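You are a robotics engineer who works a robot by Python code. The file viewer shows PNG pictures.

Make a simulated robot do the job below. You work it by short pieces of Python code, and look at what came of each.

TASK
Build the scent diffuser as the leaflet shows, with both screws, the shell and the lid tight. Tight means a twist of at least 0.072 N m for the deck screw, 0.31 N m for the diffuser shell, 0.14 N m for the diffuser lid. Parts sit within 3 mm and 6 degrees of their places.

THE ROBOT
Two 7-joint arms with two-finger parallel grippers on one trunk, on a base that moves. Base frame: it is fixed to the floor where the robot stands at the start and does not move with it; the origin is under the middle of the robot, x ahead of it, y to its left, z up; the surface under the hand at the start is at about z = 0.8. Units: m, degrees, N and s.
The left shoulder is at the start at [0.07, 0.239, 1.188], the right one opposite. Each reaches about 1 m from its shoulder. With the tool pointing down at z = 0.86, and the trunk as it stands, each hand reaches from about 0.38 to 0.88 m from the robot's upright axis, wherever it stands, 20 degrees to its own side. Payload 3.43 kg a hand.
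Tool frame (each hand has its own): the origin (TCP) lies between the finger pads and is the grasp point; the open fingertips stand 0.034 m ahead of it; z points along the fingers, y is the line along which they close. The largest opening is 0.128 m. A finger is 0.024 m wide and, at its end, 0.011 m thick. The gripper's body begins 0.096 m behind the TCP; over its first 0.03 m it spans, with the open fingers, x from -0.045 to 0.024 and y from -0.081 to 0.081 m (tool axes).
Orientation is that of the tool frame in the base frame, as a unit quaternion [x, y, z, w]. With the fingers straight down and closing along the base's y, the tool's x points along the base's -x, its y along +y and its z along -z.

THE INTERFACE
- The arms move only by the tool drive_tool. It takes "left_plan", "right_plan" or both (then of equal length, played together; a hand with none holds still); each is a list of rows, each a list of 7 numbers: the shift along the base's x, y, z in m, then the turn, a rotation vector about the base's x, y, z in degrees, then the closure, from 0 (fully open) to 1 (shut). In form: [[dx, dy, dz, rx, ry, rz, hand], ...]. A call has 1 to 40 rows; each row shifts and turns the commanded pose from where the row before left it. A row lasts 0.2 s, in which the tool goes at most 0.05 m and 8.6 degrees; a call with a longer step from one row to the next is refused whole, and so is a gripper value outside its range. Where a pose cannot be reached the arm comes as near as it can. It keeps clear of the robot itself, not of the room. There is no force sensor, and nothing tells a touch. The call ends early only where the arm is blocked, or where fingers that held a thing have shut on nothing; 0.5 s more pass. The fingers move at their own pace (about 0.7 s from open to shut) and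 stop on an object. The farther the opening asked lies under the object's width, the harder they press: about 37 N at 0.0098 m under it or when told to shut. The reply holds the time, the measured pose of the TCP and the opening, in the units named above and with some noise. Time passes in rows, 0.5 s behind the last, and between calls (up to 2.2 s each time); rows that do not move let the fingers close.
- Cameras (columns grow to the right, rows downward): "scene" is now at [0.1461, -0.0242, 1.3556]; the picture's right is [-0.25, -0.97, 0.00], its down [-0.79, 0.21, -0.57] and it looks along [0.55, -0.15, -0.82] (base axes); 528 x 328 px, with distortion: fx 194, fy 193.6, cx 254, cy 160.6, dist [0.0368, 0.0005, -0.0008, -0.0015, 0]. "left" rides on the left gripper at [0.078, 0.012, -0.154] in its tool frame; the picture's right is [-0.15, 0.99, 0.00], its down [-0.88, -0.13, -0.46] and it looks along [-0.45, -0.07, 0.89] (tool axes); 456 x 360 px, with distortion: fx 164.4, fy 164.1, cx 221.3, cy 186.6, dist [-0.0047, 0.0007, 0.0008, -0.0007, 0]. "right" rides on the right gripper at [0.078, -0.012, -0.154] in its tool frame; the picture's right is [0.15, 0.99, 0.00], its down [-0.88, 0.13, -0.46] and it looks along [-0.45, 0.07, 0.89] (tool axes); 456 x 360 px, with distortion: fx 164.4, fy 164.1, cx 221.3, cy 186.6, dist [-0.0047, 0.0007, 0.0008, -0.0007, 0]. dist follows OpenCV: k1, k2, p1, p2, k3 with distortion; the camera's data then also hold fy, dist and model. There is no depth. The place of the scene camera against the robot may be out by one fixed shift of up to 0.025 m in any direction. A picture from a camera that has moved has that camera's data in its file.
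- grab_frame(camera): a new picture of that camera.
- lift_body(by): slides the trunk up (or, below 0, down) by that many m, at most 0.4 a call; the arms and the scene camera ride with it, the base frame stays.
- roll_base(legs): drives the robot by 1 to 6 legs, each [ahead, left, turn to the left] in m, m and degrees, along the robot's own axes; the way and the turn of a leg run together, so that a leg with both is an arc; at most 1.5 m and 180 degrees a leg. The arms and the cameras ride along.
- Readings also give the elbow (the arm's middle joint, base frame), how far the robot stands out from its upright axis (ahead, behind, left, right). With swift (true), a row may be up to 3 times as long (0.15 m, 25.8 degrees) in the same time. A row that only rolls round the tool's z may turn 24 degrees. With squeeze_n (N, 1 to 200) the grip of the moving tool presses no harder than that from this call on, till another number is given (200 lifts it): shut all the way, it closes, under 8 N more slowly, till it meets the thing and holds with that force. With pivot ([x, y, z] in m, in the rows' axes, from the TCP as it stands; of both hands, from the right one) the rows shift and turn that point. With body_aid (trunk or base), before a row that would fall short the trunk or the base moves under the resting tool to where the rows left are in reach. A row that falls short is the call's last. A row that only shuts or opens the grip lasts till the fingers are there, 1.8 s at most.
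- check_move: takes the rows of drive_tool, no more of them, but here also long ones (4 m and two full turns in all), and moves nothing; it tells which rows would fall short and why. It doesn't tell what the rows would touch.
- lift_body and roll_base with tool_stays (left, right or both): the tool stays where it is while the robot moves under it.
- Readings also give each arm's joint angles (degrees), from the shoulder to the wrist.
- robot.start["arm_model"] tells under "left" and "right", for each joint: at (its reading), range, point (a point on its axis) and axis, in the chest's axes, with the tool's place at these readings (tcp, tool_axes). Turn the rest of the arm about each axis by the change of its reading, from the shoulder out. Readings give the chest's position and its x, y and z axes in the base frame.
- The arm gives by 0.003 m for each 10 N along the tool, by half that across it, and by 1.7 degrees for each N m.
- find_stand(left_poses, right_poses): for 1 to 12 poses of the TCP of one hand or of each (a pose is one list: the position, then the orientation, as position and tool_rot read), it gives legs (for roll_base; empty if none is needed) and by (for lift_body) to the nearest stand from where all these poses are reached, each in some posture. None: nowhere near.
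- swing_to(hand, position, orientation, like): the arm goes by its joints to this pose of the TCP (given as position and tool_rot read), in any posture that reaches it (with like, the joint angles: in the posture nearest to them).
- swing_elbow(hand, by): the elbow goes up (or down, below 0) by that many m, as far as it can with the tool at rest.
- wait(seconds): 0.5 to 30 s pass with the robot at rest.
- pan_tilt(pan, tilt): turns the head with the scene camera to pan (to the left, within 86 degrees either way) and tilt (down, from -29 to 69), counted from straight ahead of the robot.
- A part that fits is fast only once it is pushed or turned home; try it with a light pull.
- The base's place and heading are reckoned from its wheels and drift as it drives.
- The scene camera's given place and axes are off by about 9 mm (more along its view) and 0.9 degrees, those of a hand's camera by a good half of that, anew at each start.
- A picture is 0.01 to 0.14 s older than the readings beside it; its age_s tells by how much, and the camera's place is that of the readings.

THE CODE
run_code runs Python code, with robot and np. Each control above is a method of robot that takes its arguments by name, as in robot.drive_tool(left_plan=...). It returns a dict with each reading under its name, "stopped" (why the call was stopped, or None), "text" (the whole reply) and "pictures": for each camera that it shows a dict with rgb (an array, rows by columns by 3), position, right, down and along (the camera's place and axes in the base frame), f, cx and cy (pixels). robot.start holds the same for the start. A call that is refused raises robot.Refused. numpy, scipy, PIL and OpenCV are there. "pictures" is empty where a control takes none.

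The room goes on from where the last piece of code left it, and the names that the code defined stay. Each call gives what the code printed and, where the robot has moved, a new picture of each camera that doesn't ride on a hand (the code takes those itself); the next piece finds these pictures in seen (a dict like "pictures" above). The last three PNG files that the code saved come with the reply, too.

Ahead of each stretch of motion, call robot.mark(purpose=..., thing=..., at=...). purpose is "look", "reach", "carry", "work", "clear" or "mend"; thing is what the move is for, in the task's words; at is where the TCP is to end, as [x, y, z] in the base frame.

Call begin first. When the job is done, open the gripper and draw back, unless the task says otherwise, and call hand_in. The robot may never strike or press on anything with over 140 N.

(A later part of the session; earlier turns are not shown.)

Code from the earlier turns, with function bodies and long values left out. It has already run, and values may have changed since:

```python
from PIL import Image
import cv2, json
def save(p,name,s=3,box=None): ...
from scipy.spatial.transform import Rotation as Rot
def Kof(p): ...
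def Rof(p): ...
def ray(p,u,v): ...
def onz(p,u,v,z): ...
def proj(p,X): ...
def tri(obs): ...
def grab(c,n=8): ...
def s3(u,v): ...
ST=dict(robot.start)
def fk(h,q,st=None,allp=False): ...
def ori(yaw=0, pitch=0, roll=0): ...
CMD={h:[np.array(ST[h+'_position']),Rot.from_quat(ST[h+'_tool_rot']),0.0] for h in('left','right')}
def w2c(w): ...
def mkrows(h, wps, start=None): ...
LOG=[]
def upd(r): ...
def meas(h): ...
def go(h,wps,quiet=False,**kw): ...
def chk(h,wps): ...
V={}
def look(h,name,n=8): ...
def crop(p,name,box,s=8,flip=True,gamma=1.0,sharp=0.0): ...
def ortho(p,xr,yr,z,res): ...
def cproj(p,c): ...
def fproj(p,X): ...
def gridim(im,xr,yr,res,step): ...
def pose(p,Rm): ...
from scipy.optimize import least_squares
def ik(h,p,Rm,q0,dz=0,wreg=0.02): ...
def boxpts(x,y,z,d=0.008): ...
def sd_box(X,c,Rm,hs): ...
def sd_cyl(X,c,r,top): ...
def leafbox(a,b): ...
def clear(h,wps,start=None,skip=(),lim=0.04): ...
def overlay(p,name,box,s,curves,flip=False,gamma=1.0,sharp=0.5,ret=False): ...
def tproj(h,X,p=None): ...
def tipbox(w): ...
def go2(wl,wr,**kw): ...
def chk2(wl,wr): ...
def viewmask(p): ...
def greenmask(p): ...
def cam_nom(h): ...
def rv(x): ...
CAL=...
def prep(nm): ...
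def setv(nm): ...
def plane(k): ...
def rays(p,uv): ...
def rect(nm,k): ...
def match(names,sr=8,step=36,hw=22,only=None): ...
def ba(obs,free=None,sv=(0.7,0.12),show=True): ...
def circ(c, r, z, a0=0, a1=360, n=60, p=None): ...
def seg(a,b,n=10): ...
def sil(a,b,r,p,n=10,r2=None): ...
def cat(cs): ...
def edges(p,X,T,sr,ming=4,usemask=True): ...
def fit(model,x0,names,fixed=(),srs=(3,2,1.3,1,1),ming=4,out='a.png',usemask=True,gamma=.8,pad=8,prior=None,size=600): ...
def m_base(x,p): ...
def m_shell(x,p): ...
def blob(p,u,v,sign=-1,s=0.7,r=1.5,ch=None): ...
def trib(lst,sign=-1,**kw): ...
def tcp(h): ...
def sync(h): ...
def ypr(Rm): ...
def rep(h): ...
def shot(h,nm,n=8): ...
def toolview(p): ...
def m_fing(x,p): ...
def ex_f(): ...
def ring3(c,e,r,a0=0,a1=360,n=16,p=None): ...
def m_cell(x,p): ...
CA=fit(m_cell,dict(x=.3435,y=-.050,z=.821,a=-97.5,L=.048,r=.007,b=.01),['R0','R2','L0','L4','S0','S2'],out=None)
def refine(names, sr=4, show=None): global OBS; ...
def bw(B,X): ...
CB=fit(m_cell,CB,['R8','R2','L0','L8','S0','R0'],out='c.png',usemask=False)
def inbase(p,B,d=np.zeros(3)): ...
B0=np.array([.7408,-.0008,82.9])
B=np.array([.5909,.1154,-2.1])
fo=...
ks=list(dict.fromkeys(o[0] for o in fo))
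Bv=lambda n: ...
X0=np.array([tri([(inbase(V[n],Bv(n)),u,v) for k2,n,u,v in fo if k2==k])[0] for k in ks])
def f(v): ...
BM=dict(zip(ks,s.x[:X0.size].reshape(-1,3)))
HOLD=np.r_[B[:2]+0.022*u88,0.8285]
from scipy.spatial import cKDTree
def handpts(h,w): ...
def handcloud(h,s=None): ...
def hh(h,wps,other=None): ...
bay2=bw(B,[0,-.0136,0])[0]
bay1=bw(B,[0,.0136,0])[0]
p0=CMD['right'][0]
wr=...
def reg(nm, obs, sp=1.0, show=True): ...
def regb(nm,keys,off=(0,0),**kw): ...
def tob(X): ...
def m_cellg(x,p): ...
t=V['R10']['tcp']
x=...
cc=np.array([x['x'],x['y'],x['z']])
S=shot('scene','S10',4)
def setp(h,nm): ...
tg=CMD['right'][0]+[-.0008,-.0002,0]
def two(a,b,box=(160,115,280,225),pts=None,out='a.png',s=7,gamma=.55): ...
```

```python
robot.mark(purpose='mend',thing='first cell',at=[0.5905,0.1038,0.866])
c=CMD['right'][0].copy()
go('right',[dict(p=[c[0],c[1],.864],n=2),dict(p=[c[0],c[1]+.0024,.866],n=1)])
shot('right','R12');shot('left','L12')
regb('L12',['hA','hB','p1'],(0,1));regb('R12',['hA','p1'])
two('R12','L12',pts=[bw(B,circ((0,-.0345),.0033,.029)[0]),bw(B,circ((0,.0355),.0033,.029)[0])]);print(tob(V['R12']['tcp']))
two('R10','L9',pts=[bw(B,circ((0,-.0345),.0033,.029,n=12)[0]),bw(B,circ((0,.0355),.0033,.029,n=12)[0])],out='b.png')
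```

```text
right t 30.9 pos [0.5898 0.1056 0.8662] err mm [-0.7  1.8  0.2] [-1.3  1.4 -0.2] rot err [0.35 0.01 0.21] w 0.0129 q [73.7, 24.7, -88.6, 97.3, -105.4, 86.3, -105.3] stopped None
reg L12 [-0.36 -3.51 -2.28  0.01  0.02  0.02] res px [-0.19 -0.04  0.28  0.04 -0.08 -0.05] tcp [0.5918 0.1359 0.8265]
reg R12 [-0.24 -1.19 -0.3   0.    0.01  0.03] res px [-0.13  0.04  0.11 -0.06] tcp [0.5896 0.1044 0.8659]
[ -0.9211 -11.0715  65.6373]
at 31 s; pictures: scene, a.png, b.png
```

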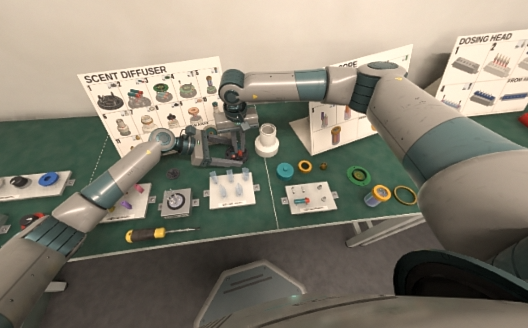

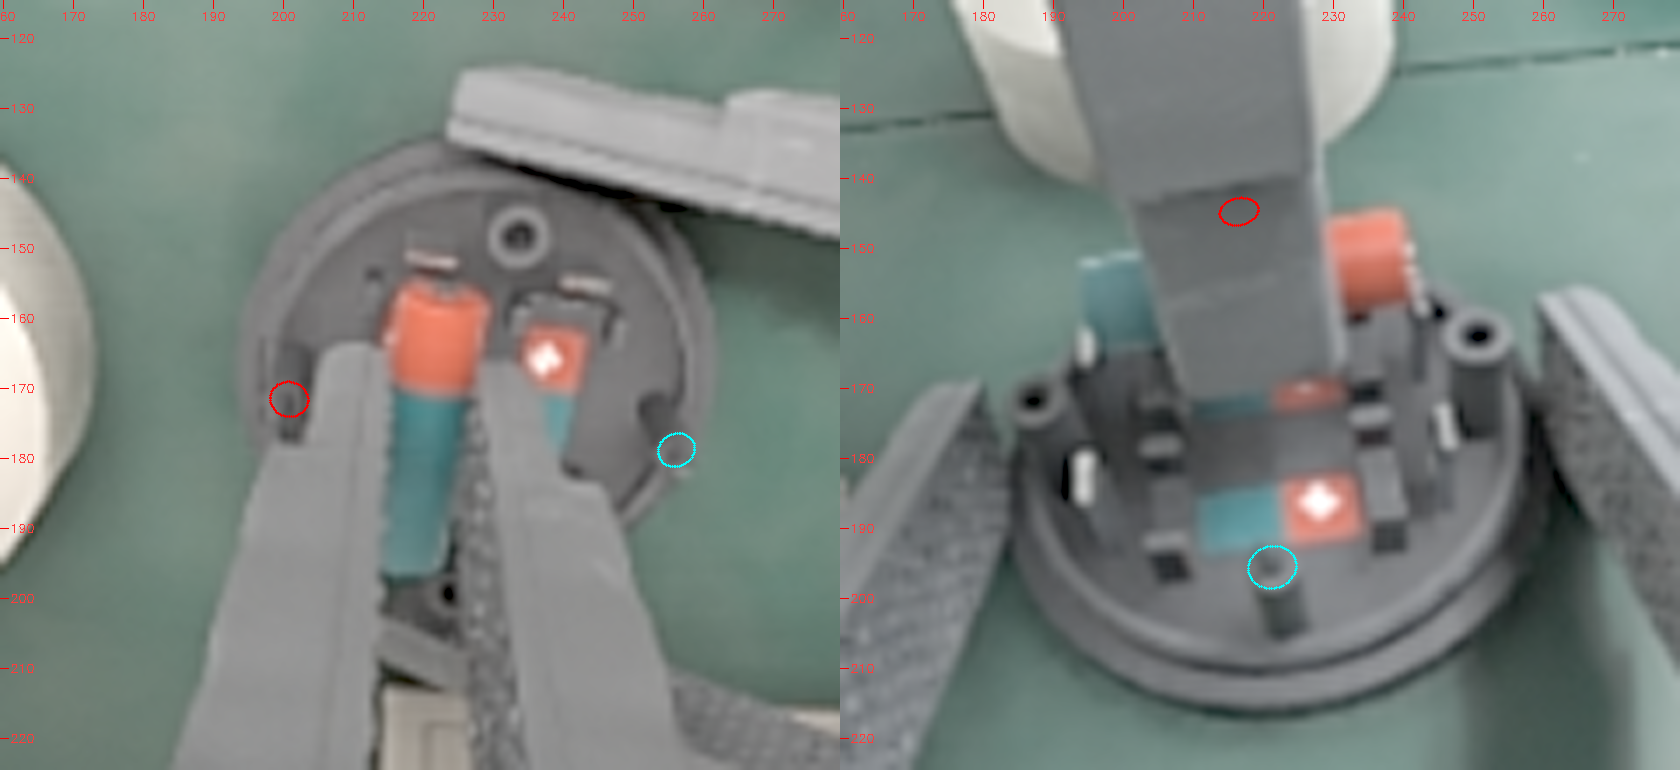

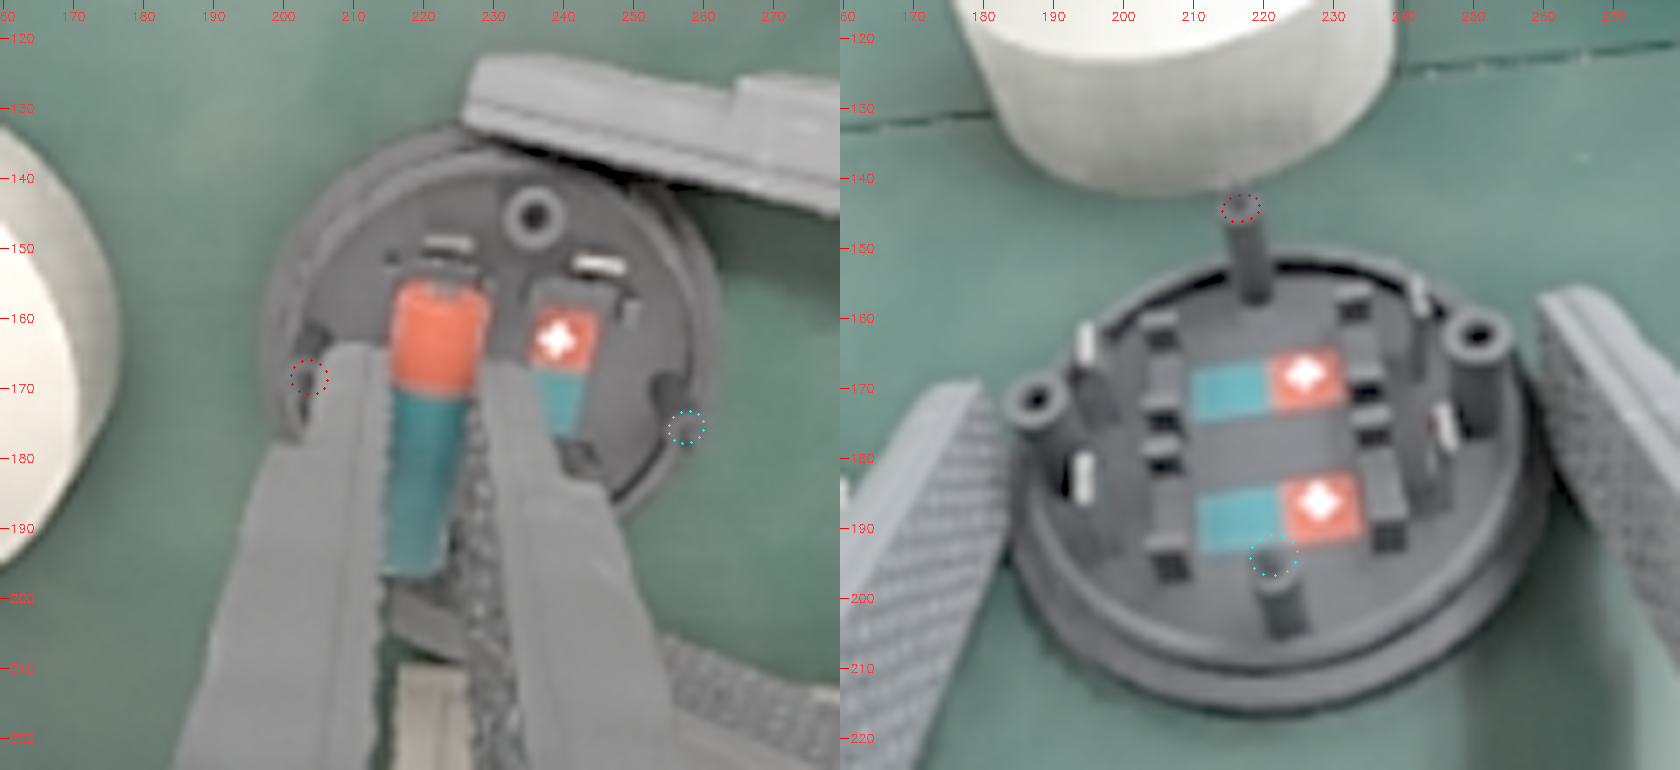

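```python
setp('right','R12');c=CMD['right'][0]+[.0006,-.0002,0]
robot.mark(purpose='carry',thing='first cell',at=[c[0],c[1]-.001,0.852])
go('right',[dict(p=[c[0],c[1],.859],n=2),dict(p=[c[0],c[1]-.0008,.8535],n=2)])
shot('right','R13');shot('left','L13')
regb('L13',['hA','hB'],(0,1));regb('R13',['hA','p1'])
two('R13','L13');print(tob(V['R13']['tcp']))
```

```text
right t 32.0 pos [0.5902 0.1029 0.8551] err mm [-0.  -0.5  1.6] [-0.6 -1.4 -0.2] rot err [0.32 0.04 0.13] w 0.0129 q [72.8, 24.8, -89.0, 96.6, -106.3, 85.4, -105.8] stopped None
reg L13 [-0.16 -3.19 -1.97  0.01  0.03  0.02] res px [-0.23 -0.05  0.23  0.01] tcp [0.5919 0.1361 0.8268]
reg R13 [ 0.35 -1.36 -0.42 -0.01  0.01  0.01] res px [-0.02  0.07 -0.01 -0.08] tcp [0.5905 0.1015 0.8547]
[  0.1169 -13.8758  54.3882]
at 32 s; pictures: scene, a.png
```

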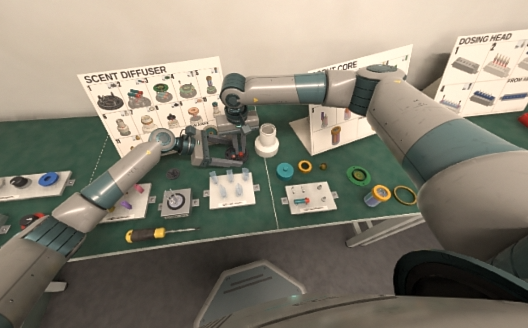

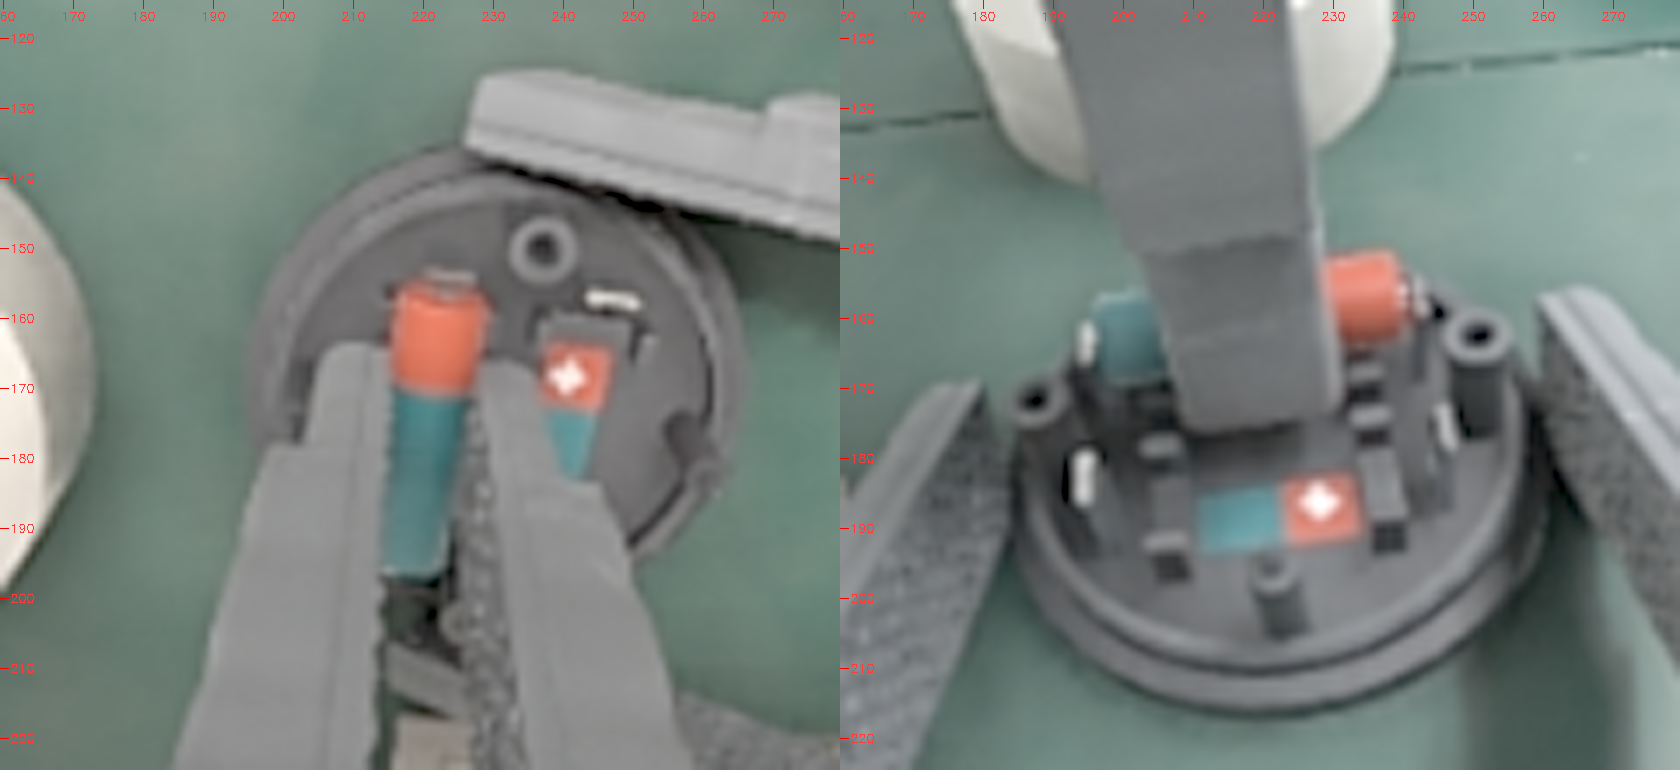

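```python
c=CMD['right'][0].copy()
robot.mark(purpose='work',thing='first cell',at=[c[0],c[1],0.848])
go('right',[dict(p=[c[0],c[1],.8425],n=4)])
shot('right','R14');shot('left','L14')
regb('L14',['hA','hB'],(0,1));regb('R14',['hA','p1'])
two('R14','L14');print(tob(V['R14']['tcp']))
```

```text
right t 33.1 pos [0.5912 0.103  0.8483] err mm [ 1.  -0.3  5.8] [-0.7 -0.2  5.8] rot err [ 0.22 -0.15  0.07] w 0.0129 q [72.3, 24.5, -89.4, 95.9, -106.8, 84.8, -106.1] stopped None
reg L14 [-0.3  -3.47 -2.32  0.01  0.02  0.01] res px [-0.25 -0.04  0.26 -0.  ] tcp [0.5917 0.1358 0.8265]
reg R14 [-0.58 -1.05 -0.74  0.01  0.02  0.04] res px [-0.16  0.1   0.17 -0.14] tcp [0.5906 0.102  0.8476]
[  0.1693 -13.4148  47.2987]
at 33 s; pictures: scene, a.png
```

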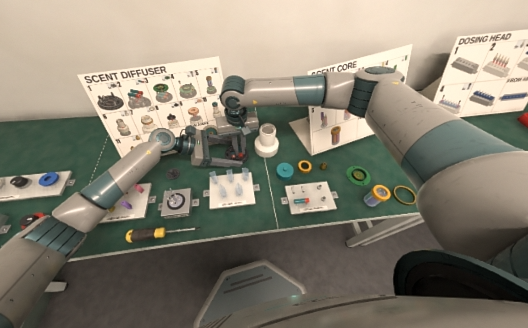

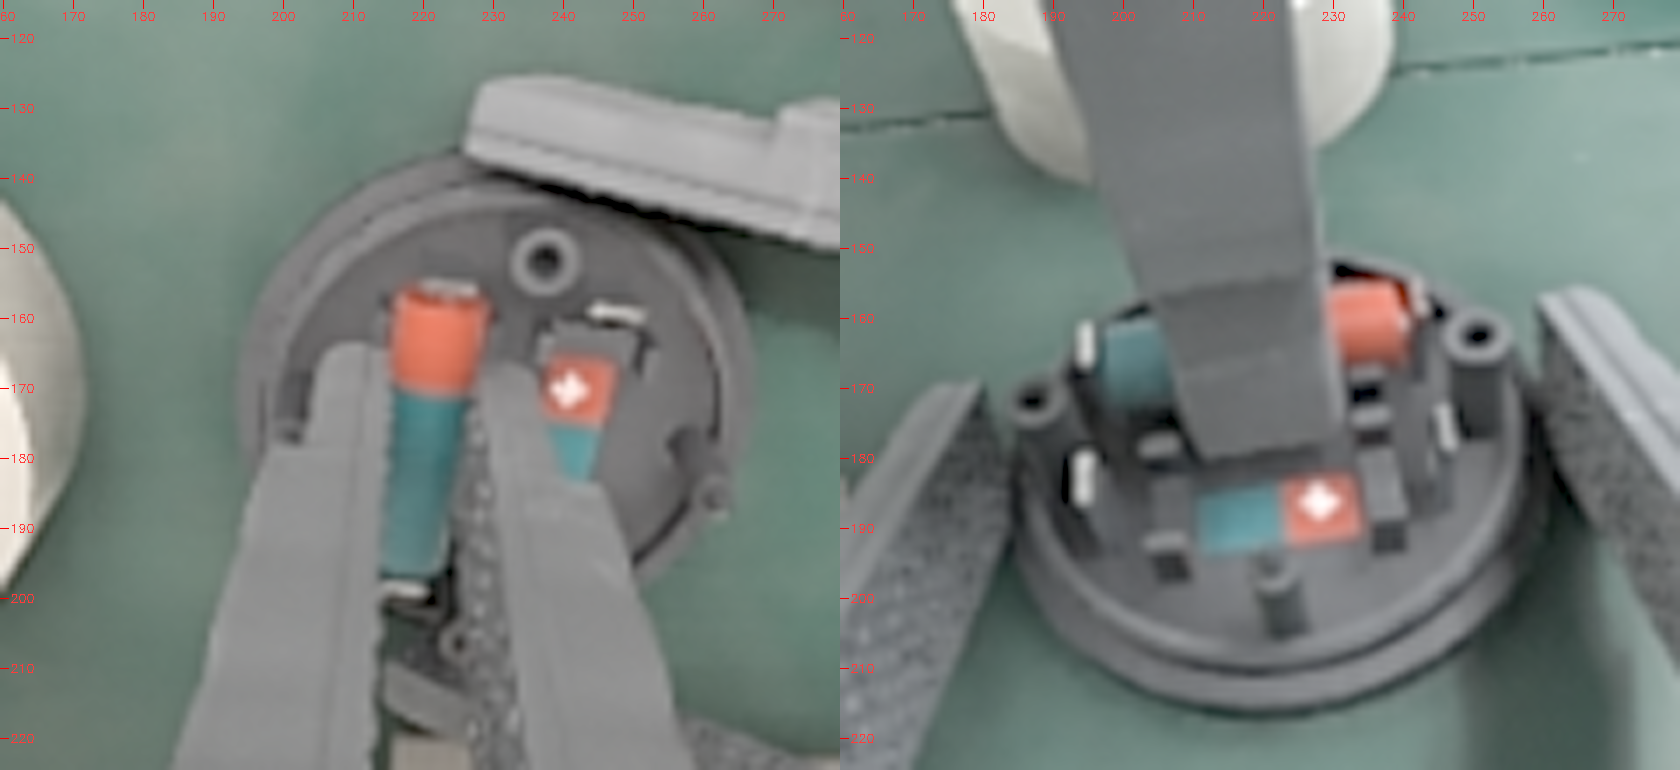

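```python
go('right',[dict(p=[c[0],c[1]-.0008,.8490],n=3)])
shot('right','R15');shot('left','L15')
regb('L15',['hA','hB'],(0,1));regb('R15',['hA','p1'])
two('R15','L15');print(tob(V['R15']['tcp']))
def shift(a,b,box):
    A=V[a]['flt'].mean(2).astype(np.float32);Bb=V[b]['flt'].mean(2).astype(np.float32)
    m=np.array([[1,0,box[0]],[0,1,box[1]]],np.float32)
    cc,m=cv2.findTransformECC(A[box[1]:box[3],box[0]:box[2]].copy(),Bb,m,cv2.MOTION_TRANSLATION,(3,100,1e-6),None,1);return (m[:,2]-box[:2]).round(2),round(cc,3)
print('cell',shift('L14','L15',(231,153,240,166)),'finger',shift('L14','L15',(206,150,233,182)),'base',shift('L14','L15',(208,182,240,196)))
```

```text
right t 33.9 pos [0.591  0.1031 0.8484] err mm [ 0.8  0.5 -0.6] [-0.8  0.6 -0.7] rot err [ 0.32 -0.21  0.04] w 0.0129 q [72.4, 24.7, -89.3, 96.4, -106.9, 84.8, -105.8] stopped None
reg L15 [-0.12 -3.43 -2.2   0.01  0.02  0.01] res px [-0.25 -0.04  0.25 -0.  ] tcp [0.5918 0.1359 0.8266]
reg R15 [-0.62 -1.2  -0.68  0.01  0.02  0.05] res px [-0.18  0.08  0.18 -0.12] tcp [0.5904 0.1019 0.8478]
[  0.001  -13.5465  47.4521]
cell (array([ 0.11, -0.04]), 0.998) finger (array([ 0.12, -0.01]), 0.998) base (array([-0.01, -0.01]), 0.999)
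at 34 s; pictures: scene, a.png
```

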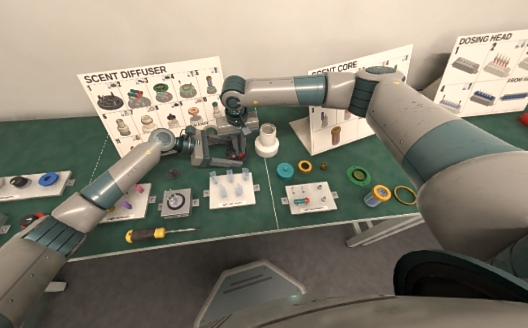

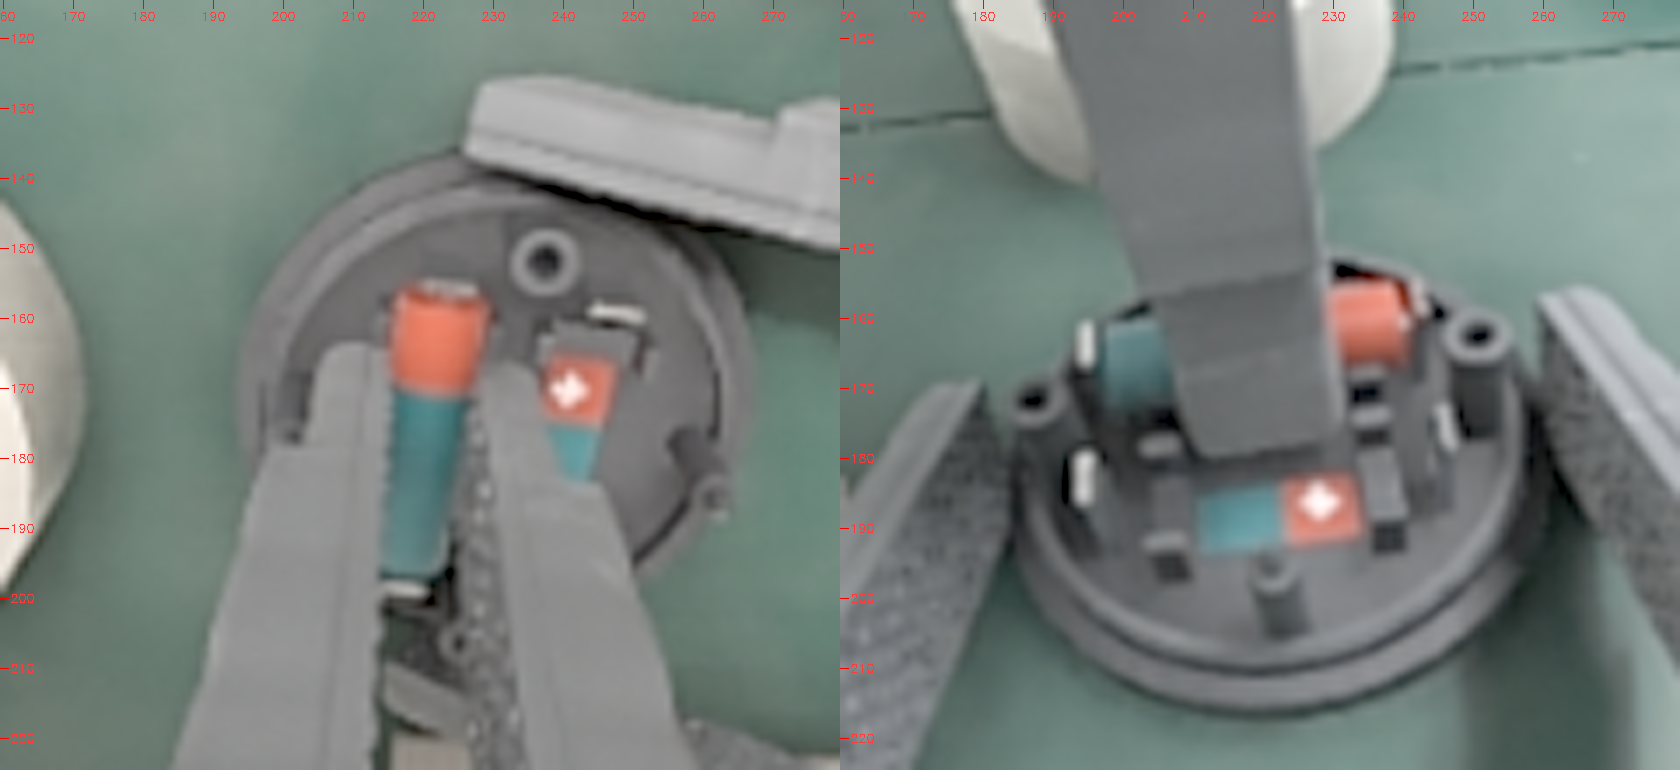

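```python
c=CMD['right'][0].copy()
robot.mark(purpose='clear',thing='first cell',at=[c[0],c[1],0.90])
CMD['right'][2]=w2c(.0165)
go('right',[dict(p=c+[0,.0006,-.001],n=1),dict(n=2),dict(p=c+[0,.0012,.008],n=2),dict(p=c+[0,.0012,.05],n=3)])
shot('right','R16');shot('left','L16')
print('cell',shift('L14','L16',(231,153,240,166)),'base',shift('L14','L16',(208,182,240,196)))
two('R16','L16')
```

```text
right t 35.9 pos [0.5901 0.1036 0.8983] err mm [-0.1 -0.2 -0.7] [-0.9 -0.4 -0.8] rot err [ 0.36 -0.02  0.07] w 0.017 q [76.1, 25.3, -87.2, 99.0, -103.0, 88.4, -104.6] stopped None
cell (array([0.17, 0.03]), 0.989) base (array([-0.34, -0.5 ]), 0.935)
at 36 s; pictures: scene, a.png
```

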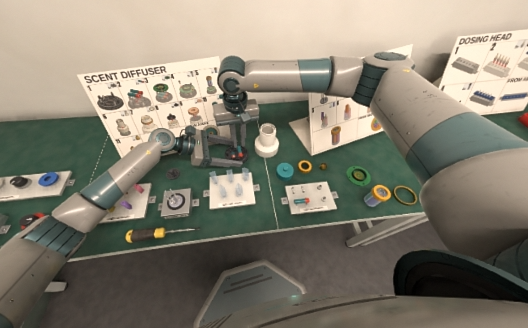

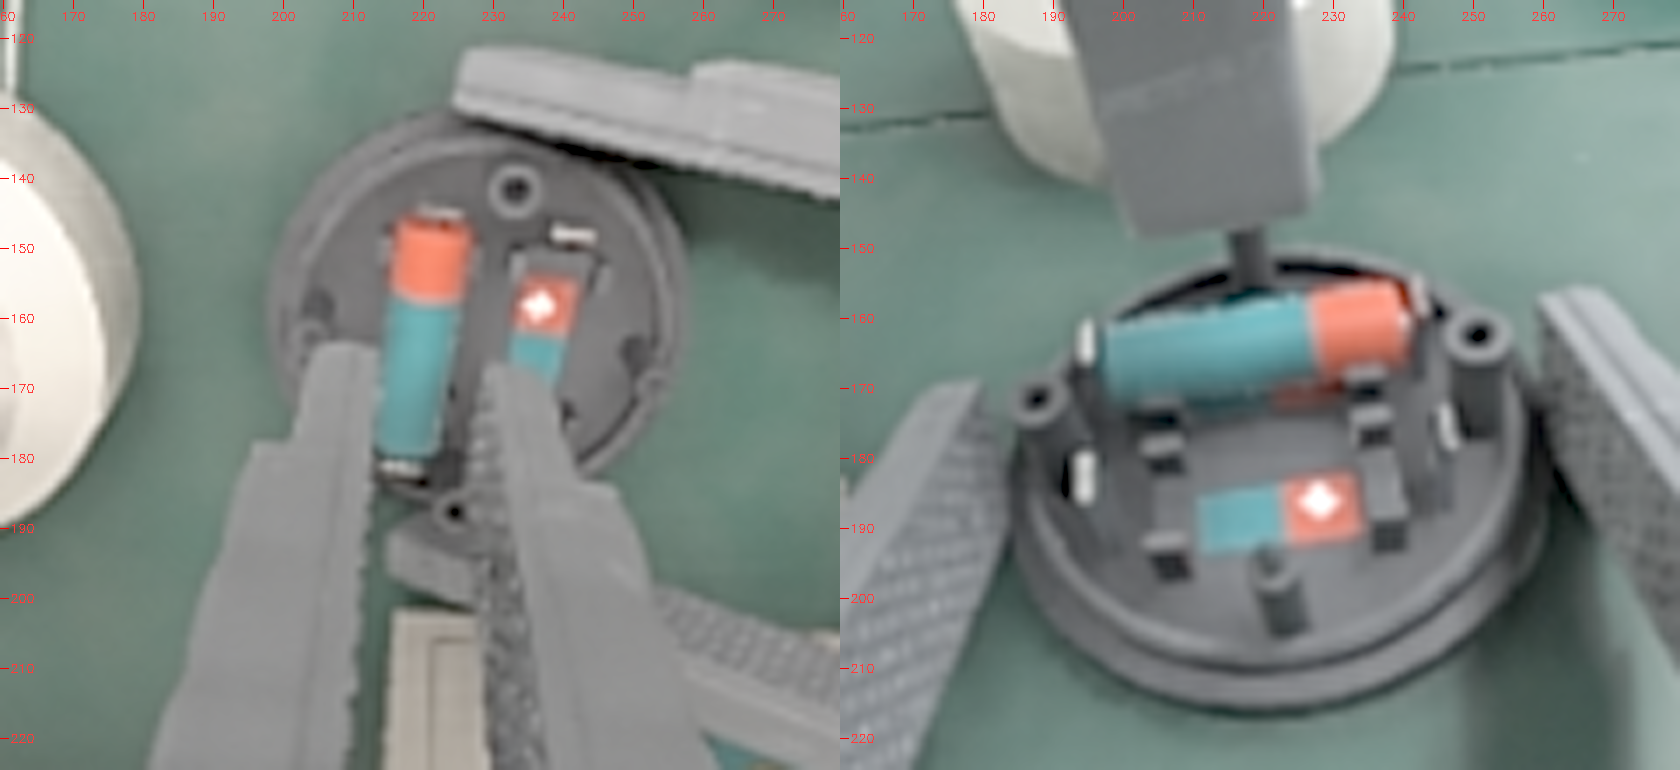

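```python
sync('right');CMD['right'][0]=CMD['right'][0]+[0,-.001,0]
wr=[dict(p=[.585,.10,.94],n=1),dict(p=[0.545,0.08,0.97],R=ori(-18),n=2,c=w2c(.026)),dict(p=[0.36,-0.04,0.93],R=ori(-89.5),n=9),dict(p=[0.3445,-0.049,0.878],R=ori(-97.5),n=3)]
clear('right',wr);chk('right',wr)
robot.mark(purpose='reach',thing='second cell',at=[0.3445,-0.049,0.851])
go('right',wr)
shot('right','R17');shot('left','L17')
CA=fit(m_cell,CA,['R0','R2','L0','L8','S0','R8'],out=None)
x=fit(m_cellg,CA,['R17'],fixed=('z','a','L','r','b'),usemask=False);print(V['R17']['tcp'])
# refine the base model with the new views
fo2=[o for o in fo if o[0] not in('shF','pinF')]+[('shF','L8',216.4,153.2),('shF','L9',216.6,144),('shF','R16',203.8,163.2),('shF','R6',217.4,211),('shN','R16',252.6,169.6),('shN','L9',221.5,196.6),('shN','R10',257.4,175.8),('pinF','L8',216,149.8),('pinF','R6',217.7,214),('pinF','L1',58.2,122),('pinF','L3',23.5,48.3)]
for k,n,u,v in(('hA','R16',233,141.6),('hB','R16',224.4,187.6),('p1','R16',236.5,158),('hA','L9',250.6,162.4),('hB','L9',187.8,171.5),('p1','L9',228,186.2),('p2','L9',226,167.8),('hA','R10',236,145.5),('p1','R10',239,163)):
    fo2.append((k,n,*blob(V[n],u,v,-1 if k[0]=='h' else 1,s=1.0 if k[0]=='h' else 1.4)))
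fo2+=[('c1+','R16',241.4,148),('c2+','R10',223.6,149.3),('c1+','R10',245.2,152.3),('c2-','R16',216.7,181.4)]
ns=['R4','L3','R3','L1','L8','R6','L9','R16','R10'];Bv=lambda n:B0 if n in('R4','L3','R3','L1') else B
for n in('R10',): CAL[n]=np.zeros(6);setv(n)
def f(v):
    X=v[:X0.size].reshape(-1,3);D=v[X0.size:].reshape(-1,3);q={n:inbase(V[n],Bv(n),d) for n,d in zip(ns,D)}
    return np.r_[np.concatenate([(fproj(q[n],X[ks.index(k)])[0]-(u,w))/(.15 if k[0] in'hp' and len(k)==2 else .4) for k,n,u,w in fo2]),D.ravel()/.0007,(X[0]+X[1])[:2]/.0001]
s=least_squares(f,np.r_[X0.ravel(),np.zeros(27)],x_scale=1e-3,loss='soft_l1');BM=dict(zip(ks,s.x[:X0.size].reshape(-1,3)))
for k in ks: print(k,(BM[k]*1e3).round(1))
print((s.x[X0.size:].reshape(-1,3)*1e3).round(1),np.sqrt(np.mean(s.fun**2)))
```

```text
right 15 rows; near: {'tray': (0.009, 'finger', 14)}
15 right hand would fall short: row 12 (row 12: joint 4 at its end (1 is at the shoulder); short by 0.012 m and 3.0 degrees; the last pose is in reach with the trunk moved by 0.05 m; with body_aid the robot looks for a place from which the rows are in reach)
right t 38.9 pos [ 0.3703 -0.0352  0.9331] err mm [25.8 13.8 55.1] [25.3 14.4 55.6] rot err [ 0.31  0.41 11.04] w 0.0261 q [69.0, 51.2, -82.0, 144.4, -104.3, 95.2, -2.0] stopped None
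fit x=0.3439(0.1), y=-0.0483(0.1), z=0.8205(0.1), a=-97.3869(0.3), L=0.0481(0.3), r=0.0069(0.1), b=0.0098(0.2) med res 0.1 n 250
fit x=0.3448(0.2), y=-0.0495(0.4) med res 0.12 n 24
[ 0.3703 -0.0352  0.9331]
hA [-34.5   0.2  29.8]
hB [34.5 -0.2 29.8]
p1 [-6.8 12.2  8.4]
p2 [ -7.1 -15.3   8. ]
c1+ [-27.4  13.7  26.2]
c1- [27.9 13.7 26.6]
c2+ [-27.4 -13.   26.4]
c2- [ 27.5 -13.3  26.6]
pinF [  0.  -36.9  34.1]
pinN [ 0.2 35.3 36.2]
shF [ -0.2 -35.   30.7]
shN [ 0.2 35.8 28.4]
k1 [-17.1  24.2  22. ]
k2 [-16.9   5.9  20.8]
k3 [16.7 23.3 20.8]
k4 [16.7  5.1 20.5]
[[ 0.2 -0.1  0.1]
 [-0.1 -0.1  0.3]
 [ 0.2  0.  -0.2]
 [-0.   0.3 -0.1]
 [ 0.1 -1.   0.2]
 [-0.1  0.8  1.8]
 [-0.2 -2.5 -0.6]
 [ 0.1 -1.1 -0.6]
 [-0.3 -1.   0. ]] 0.8984093871694557
at 39 s; pictures: scene, a.png
```

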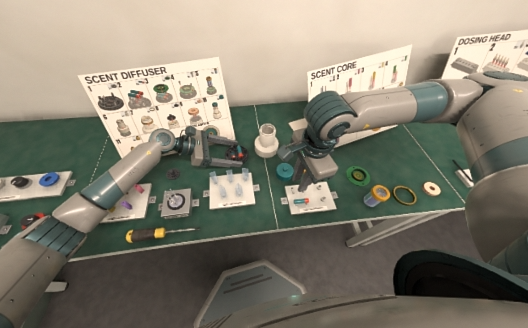

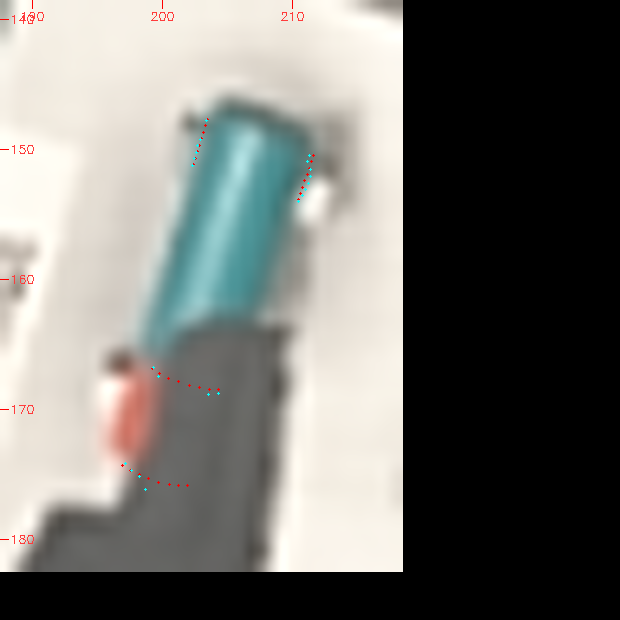

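```python
print(ST['text'])
for dz in(0.06,0.08):
    print(dz,ik('left',HOLD,ori(88,-60),np.array(ST['left_joint angles']),dz))
    print(ik('left',np.array([.355,.39,.93]),ori(82),np.array([60,60,-85,135,-110,80,-30.]),dz))
    for p in([.344,-.049,.89],[.335,-.13,.89],[.29,-.262,.93]): print(ik('right',np.array(p),ori(-97),np.array(ST['right_joint angles']),dz))
```

```text
t: 38.9
left_position: [0.5906, 0.138, 0.8277]
left_tool_rot: [-0.601, 0.622, -0.348, -0.36]
left_width: 0.0922
left_joint angles: [41.0, 24.2, -56.9, 85.1, -84.3, 53.9, -61.8]
left_elbow: [0.3469, 0.5728, 0.956]
right_position: [0.3698, -0.0346, 0.9336]
right_tool_rot: [0.684, 0.729, 0.0, -0.006]
right_width: 0.0261
right_joint angles: [69.0, 51.2, -82.0, 144.4, -104.3, 95.2, -2.0]
right_elbow: [0.3439, -0.3738, 1.1438]
right hand out of reach, approached as far as the arm can: row 12 (row 12: joint 4 at its end (1 is at the shoulder); short by 0.011 m and 3.0 degrees)
right joints allow a turn about the tool's z of: [180.0, -170.0]
trunk travel left (down, up): [-0.727, 0.213]
robot x, y, heading: [0.0013, 0.1811, 0.3]
stands out: [0.662, 0.299, 0.477, 0.627]
chest position: [0.0028, 0.1817, 1.2471]
chest axes: [[1.0, 0.0, -0.0035], [0.0, 1.0, 0.0006], [0.0035, -0.0006, 1.0]]
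head pan, tilt: [-14.8, 55.0]
0.06 (array([ 38.,  21., -56.,  76., -82.,  54., -72.]), np.float64(0.0), array([0.34, 0.55, 1.  ]))
(array([  61.,   50.,  -86.,  142., -116.,   93.,   -7.]), np.float64(0.0), array([0.33, 0.73, 1.16]))
(array([  56.,   54.,  -89.,  141., -123.,   89.,    4.]), np.float64(0.0), array([ 0.3 , -0.38,  1.15]))
(array([  55.,   68.,  -90.,  141., -123.,   81.,   -7.]), np.float64(0.0), array([ 0.23, -0.44,  1.2 ]))
(array([  60.,   93.,  -92.,  140., -115.,   69.,  -31.]), np.float64(0.0), array([ 0.08, -0.49,  1.3 ]))
0.08 (array([ 37.,  20., -56.,  72., -82.,  54., -75.]), np.float64(0.0), array([0.33, 0.54, 1.01]))
(array([  58.,   50.,  -87.,  141., -120.,   92.,   -8.]), np.float64(0.0), array([0.33, 0.73, 1.17]))
(array([  54.,   53.,  -90.,  139., -126.,   87.,    3.]), np.float64(0.0), array([ 0.3 , -0.38,  1.16]))
(array([  54.,   67.,  -91.,  139., -126.,   79.,   -8.]), np.float64(0.0), array([ 0.23, -0.44,  1.21]))
(array([  58.,   91.,  -94.,  139., -118.,   67.,  -30.]), np.float64(0.0), array([ 0.09, -0.49,  1.31]))
at 39 s; pictures: none, as the robot has not moved
```

```python
def go(h,wps,quiet=False,**kw):
    rows,e=mkrows(h,wps)
    assert len(rows)<=40,len(rows)
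    t=robot.check_move(**{h+'_plan':rows})['text']
    if 'every row' not in t: raise RuntimeError(t)
    r=robot.drive_tool(**{h+'_plan':rows},**kw); upd(r)
    if r['stopped'] or 'out of reach' in r['text']: print('STOP',r['text'])
    CMD[h]=e; LOG.append((h,e,{k:v for k,v in r.items() if k!='pictures'}))
    if not quiet: rep(h)
    if r['stopped'] or 'out of reach' in r['text']: raise RuntimeError('stopped')
    return r
r=robot.lift_body(by=0.08,tool_stays='both');upd(r);print(r['text'])
rep('left');sync('right');rep('right')
shot('right','R18');shot('left','L18')
print('base',shift('L17','L18',(200,150,245,196)),'shell',shift('L17','L18',(170,90,245,145)))
x=fit(m_cell,CA,['R18','L18'],fixed=('z','a','L','r','b'));print(V['R18']['tcp'])
two('L17','L18',out='b.png')
```

```text
t: 40.6
left_position: [0.5909, 0.1378, 0.8277]
left_tool_rot: [-0.6, 0.623, -0.349, -0.362]
left_width: 0.0922
left_joint angles: [37.4, 20.5, -57.1, 73.5, -80.6, 52.8, -75.1]
left_elbow: [0.3311, 0.542, 1.0131]
right_position: [0.3697, -0.0347, 0.9333]
right_tool_rot: [0.685, 0.729, -0.002, -0.007]
right_width: 0.0261
right_joint angles: [60.6, 50.9, -87.7, 139.3, -117.2, 90.3, -5.8]
right_elbow: [0.3254, -0.3701, 1.1837]
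trunk travel left (down, up): [-0.807, 0.133]
robot x, y, heading: [0.0014, 0.1811, 0.3]
stands out: [0.663, 0.299, 0.451, 0.622]
chest position: [0.0038, 0.1804, 1.326]
chest axes: [[1.0, -0.0001, -0.0033], [0.0001, 1.0, 0.0006], [0.0033, -0.0006, 1.0]]
head pan, tilt: [-14.8, 55.0]
left t 40.6 pos [0.5921 0.1384 0.8286] err mm [0.5 1.  0.1] [-0.8  0.4 -0.8] rot err [-0.21 -0.   -0.15] w 0.0922 q [37.4, 20.5, -57.1, 73.5, -80.6, 52.8, -75.1] stopped None
right t 40.6 pos [ 0.3699 -0.0348  0.9335] err mm [0. 0. 0.] [-0.2  0.1 -0.2] rot err [0. 0. 0.] w 0.0261 q [60.6, 50.9, -87.7, 139.3, -117.2, 90.3, -5.8] stopped None
base (array([-0.01, -0.02]), 0.999) shell (array([-0.12,  0.2 ]), 0.999)
fit x=0.3442(0.2), y=-0.0470(0.2) med res 0.25 n 66
[ 0.3699 -0.0348  0.9335]
at 41 s; pictures: scene, a.png, b.png
```

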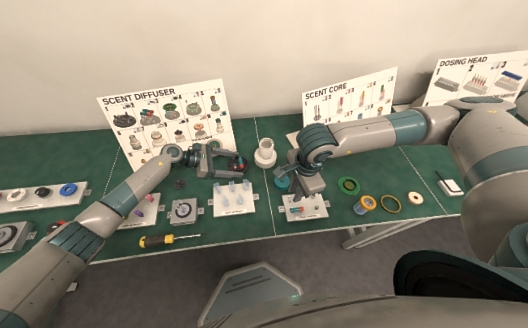

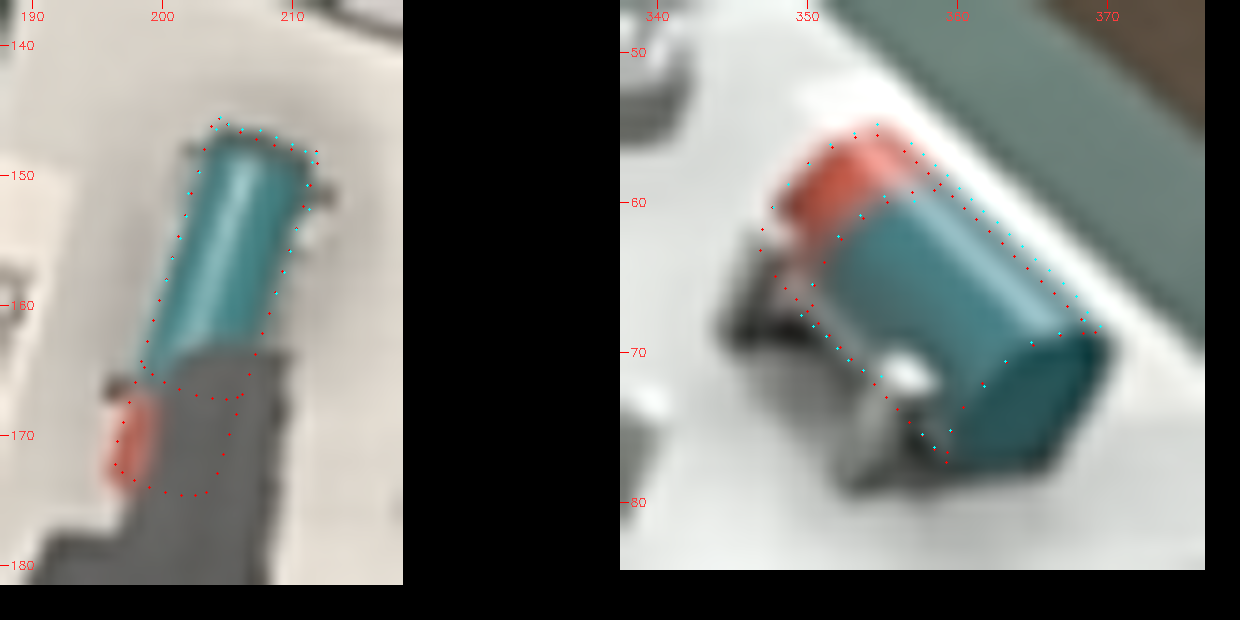

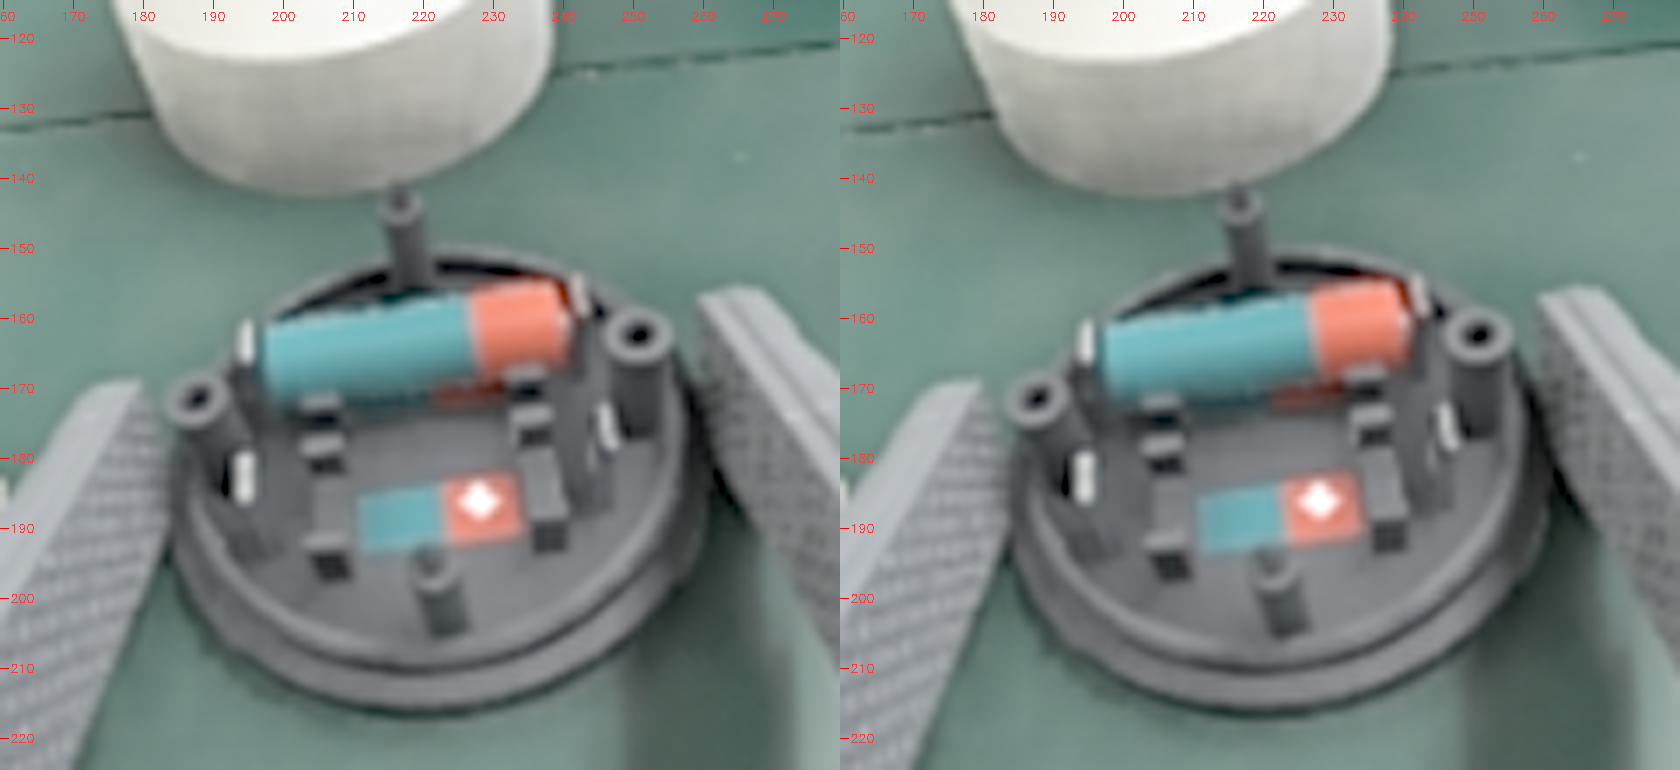

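```python
B[1]=0.1163
go('right',[dict(p=[0.3441,-0.0487,0.872],R=ori(-97.5),n=4)])
a=sync('right');assert np.linalg.norm(a-[0.3441,-0.0487,0.872])<.004
go('right',[dict(p=[0.3441,-0.0487,0.8512],R=ori(-97.5),n=2)])
go('right',[dict(c=1,n=1)],squeeze_n=25)
shot('right','R19');shot('left','L19')
x=fit(m_cellg,CA,['R19'],fixed=('z','a','L','r','b'),usemask=False,srs=(2,1,1));p=V['R19'];CT=p['Rt'].T@(np.array([x['x'],x['y'],x['z']])-p['tcp']);print(CT)
```

```text
right t 42.1 pos [ 0.3454 -0.0491  0.873 ] err mm [ 1.3 -0.4  1. ] [1.5 1.3 1.2] rot err [-0.2  -0.07  0.  ] w 0.0261 q [51.5, 52.7, -90.0, 137.8, -128.6, 87.1, 3.5] stopped None
right t 43.7 pos [ 0.3441 -0.0479  0.8506] err mm [ 0.   0.8 -0.6] [-1.1  2.3  0. ] rot err [-0.22 -0.09  0.01] w 0.0261 q [49.3, 52.2, -90.9, 135.6, -131.5, 85.4, 2.8] stopped None
right t 44.6 pos [ 0.3437 -0.0473  0.8506] err mm [-0.4  1.4 -0.6] [-0.8  2.8  0. ] rot err [-0.17 -0.07  0.04] w 0.0129 q [49.4, 52.2, -90.8, 135.5, -131.2, 85.3, 2.7] stopped None
fit x=0.3444(0.2), y=-0.0492(0.2) med res 0.27 n 31
[-0.0018  0.0008  0.0301]
at 45 s; pictures: scene, a.png
```

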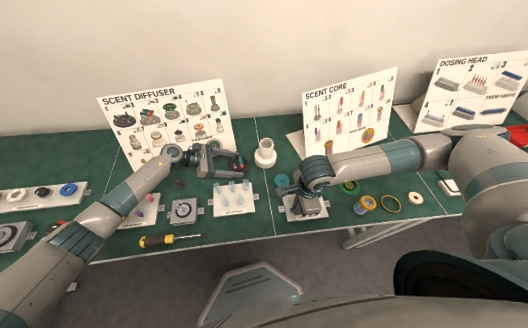

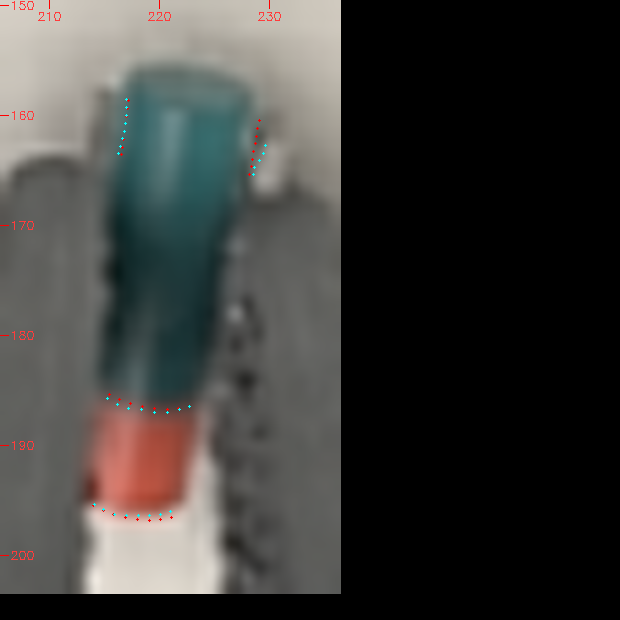

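```python
t1=bw(B,[.0018,.0127,0])[0];p0=sync('right')
wr=[dict(p=p0+[0,0,.02],n=2),dict(p=p0+[0.02,0.01,.085],R=ori(-105),n=2),dict(p=[0.555,0.10,0.97],R=ori(-167),n=8),dict(p=[*t1[:2],0.92],R=ori(-182.1),n=2),dict(p=[*t1[:2],0.873],n=3)]
clear('right',wr);hh('right',wr+[dict(p=[*t1[:2],0.848])])
robot.mark(purpose='carry',thing='second cell',at=[*t1[:2],0.849])
go('right',wr)
shot('right','R20');shot('left','L20')
regb('L20',['hA','hB'],(0,1));regb('R20',['hB'])
two('R20','L20',pts=[bw(B,[BM[k] for k in ks[:8]]),bw(B,circ((0,.0355),.0033,.029,n=16)[0])]);print(tob(V['R20']['tcp']))
t=V['R20']['tcp']
x=fit(m_cellg,dict(CB,x=t[0]-.0015,y=t[1],z=t[2]-.030,a=177.9,at=0,L=.0475),['R20','L20'],fixed=('r','a'),srs=(1.5,1,1),usemask=False,out='b.png');print(tob([x['x'],x['y'],x['z']]))
```

```text
right 17 rows; near: {'tray': (-0.013, 'finger', 0), 'table': (0.022, 'finger', 0)}
hand-hand [0.219 0.221 0.217 0.216 0.192 0.17  0.151 0.133 0.112 0.099 0.092 0.083
 0.054 0.029 0.021 0.013 0.013 0.013]
right t 48.5 pos [0.5933 0.1303 0.8716] err mm [ 0.2  1.3 -1.4] [-1.3  1.7  0.2] rot err [ 0.18 -0.11  0.2 ] w 0.0129 q [57.8, 19.0, -75.3, 89.8, -120.6, 92.2, 67.9] stopped None
reg L20 [-0.05 -0.02 -0.46  0.    0.02  0.02] res px [-0.03 -0.05  0.03  0.05] tcp [0.5921 0.1376 0.8279]
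reg R20 [-0.98 -0.07  0.23 -0.    0.01 -0.  ] res px [-0.    0.03] tcp [0.5924 0.1302 0.8719]
[ 0.9548 13.953  71.5584]
fit x=0.5916(0.1), y=0.1307(0.2), z=0.8422(0.3), L=0.0496(0.3), b=0.0109(0.3), at=-0.0671(0.6) med res 0.17 n 66
[ 0.1662 14.4042 41.8846]
at 48 s; pictures: scene, a.png, b.png
```

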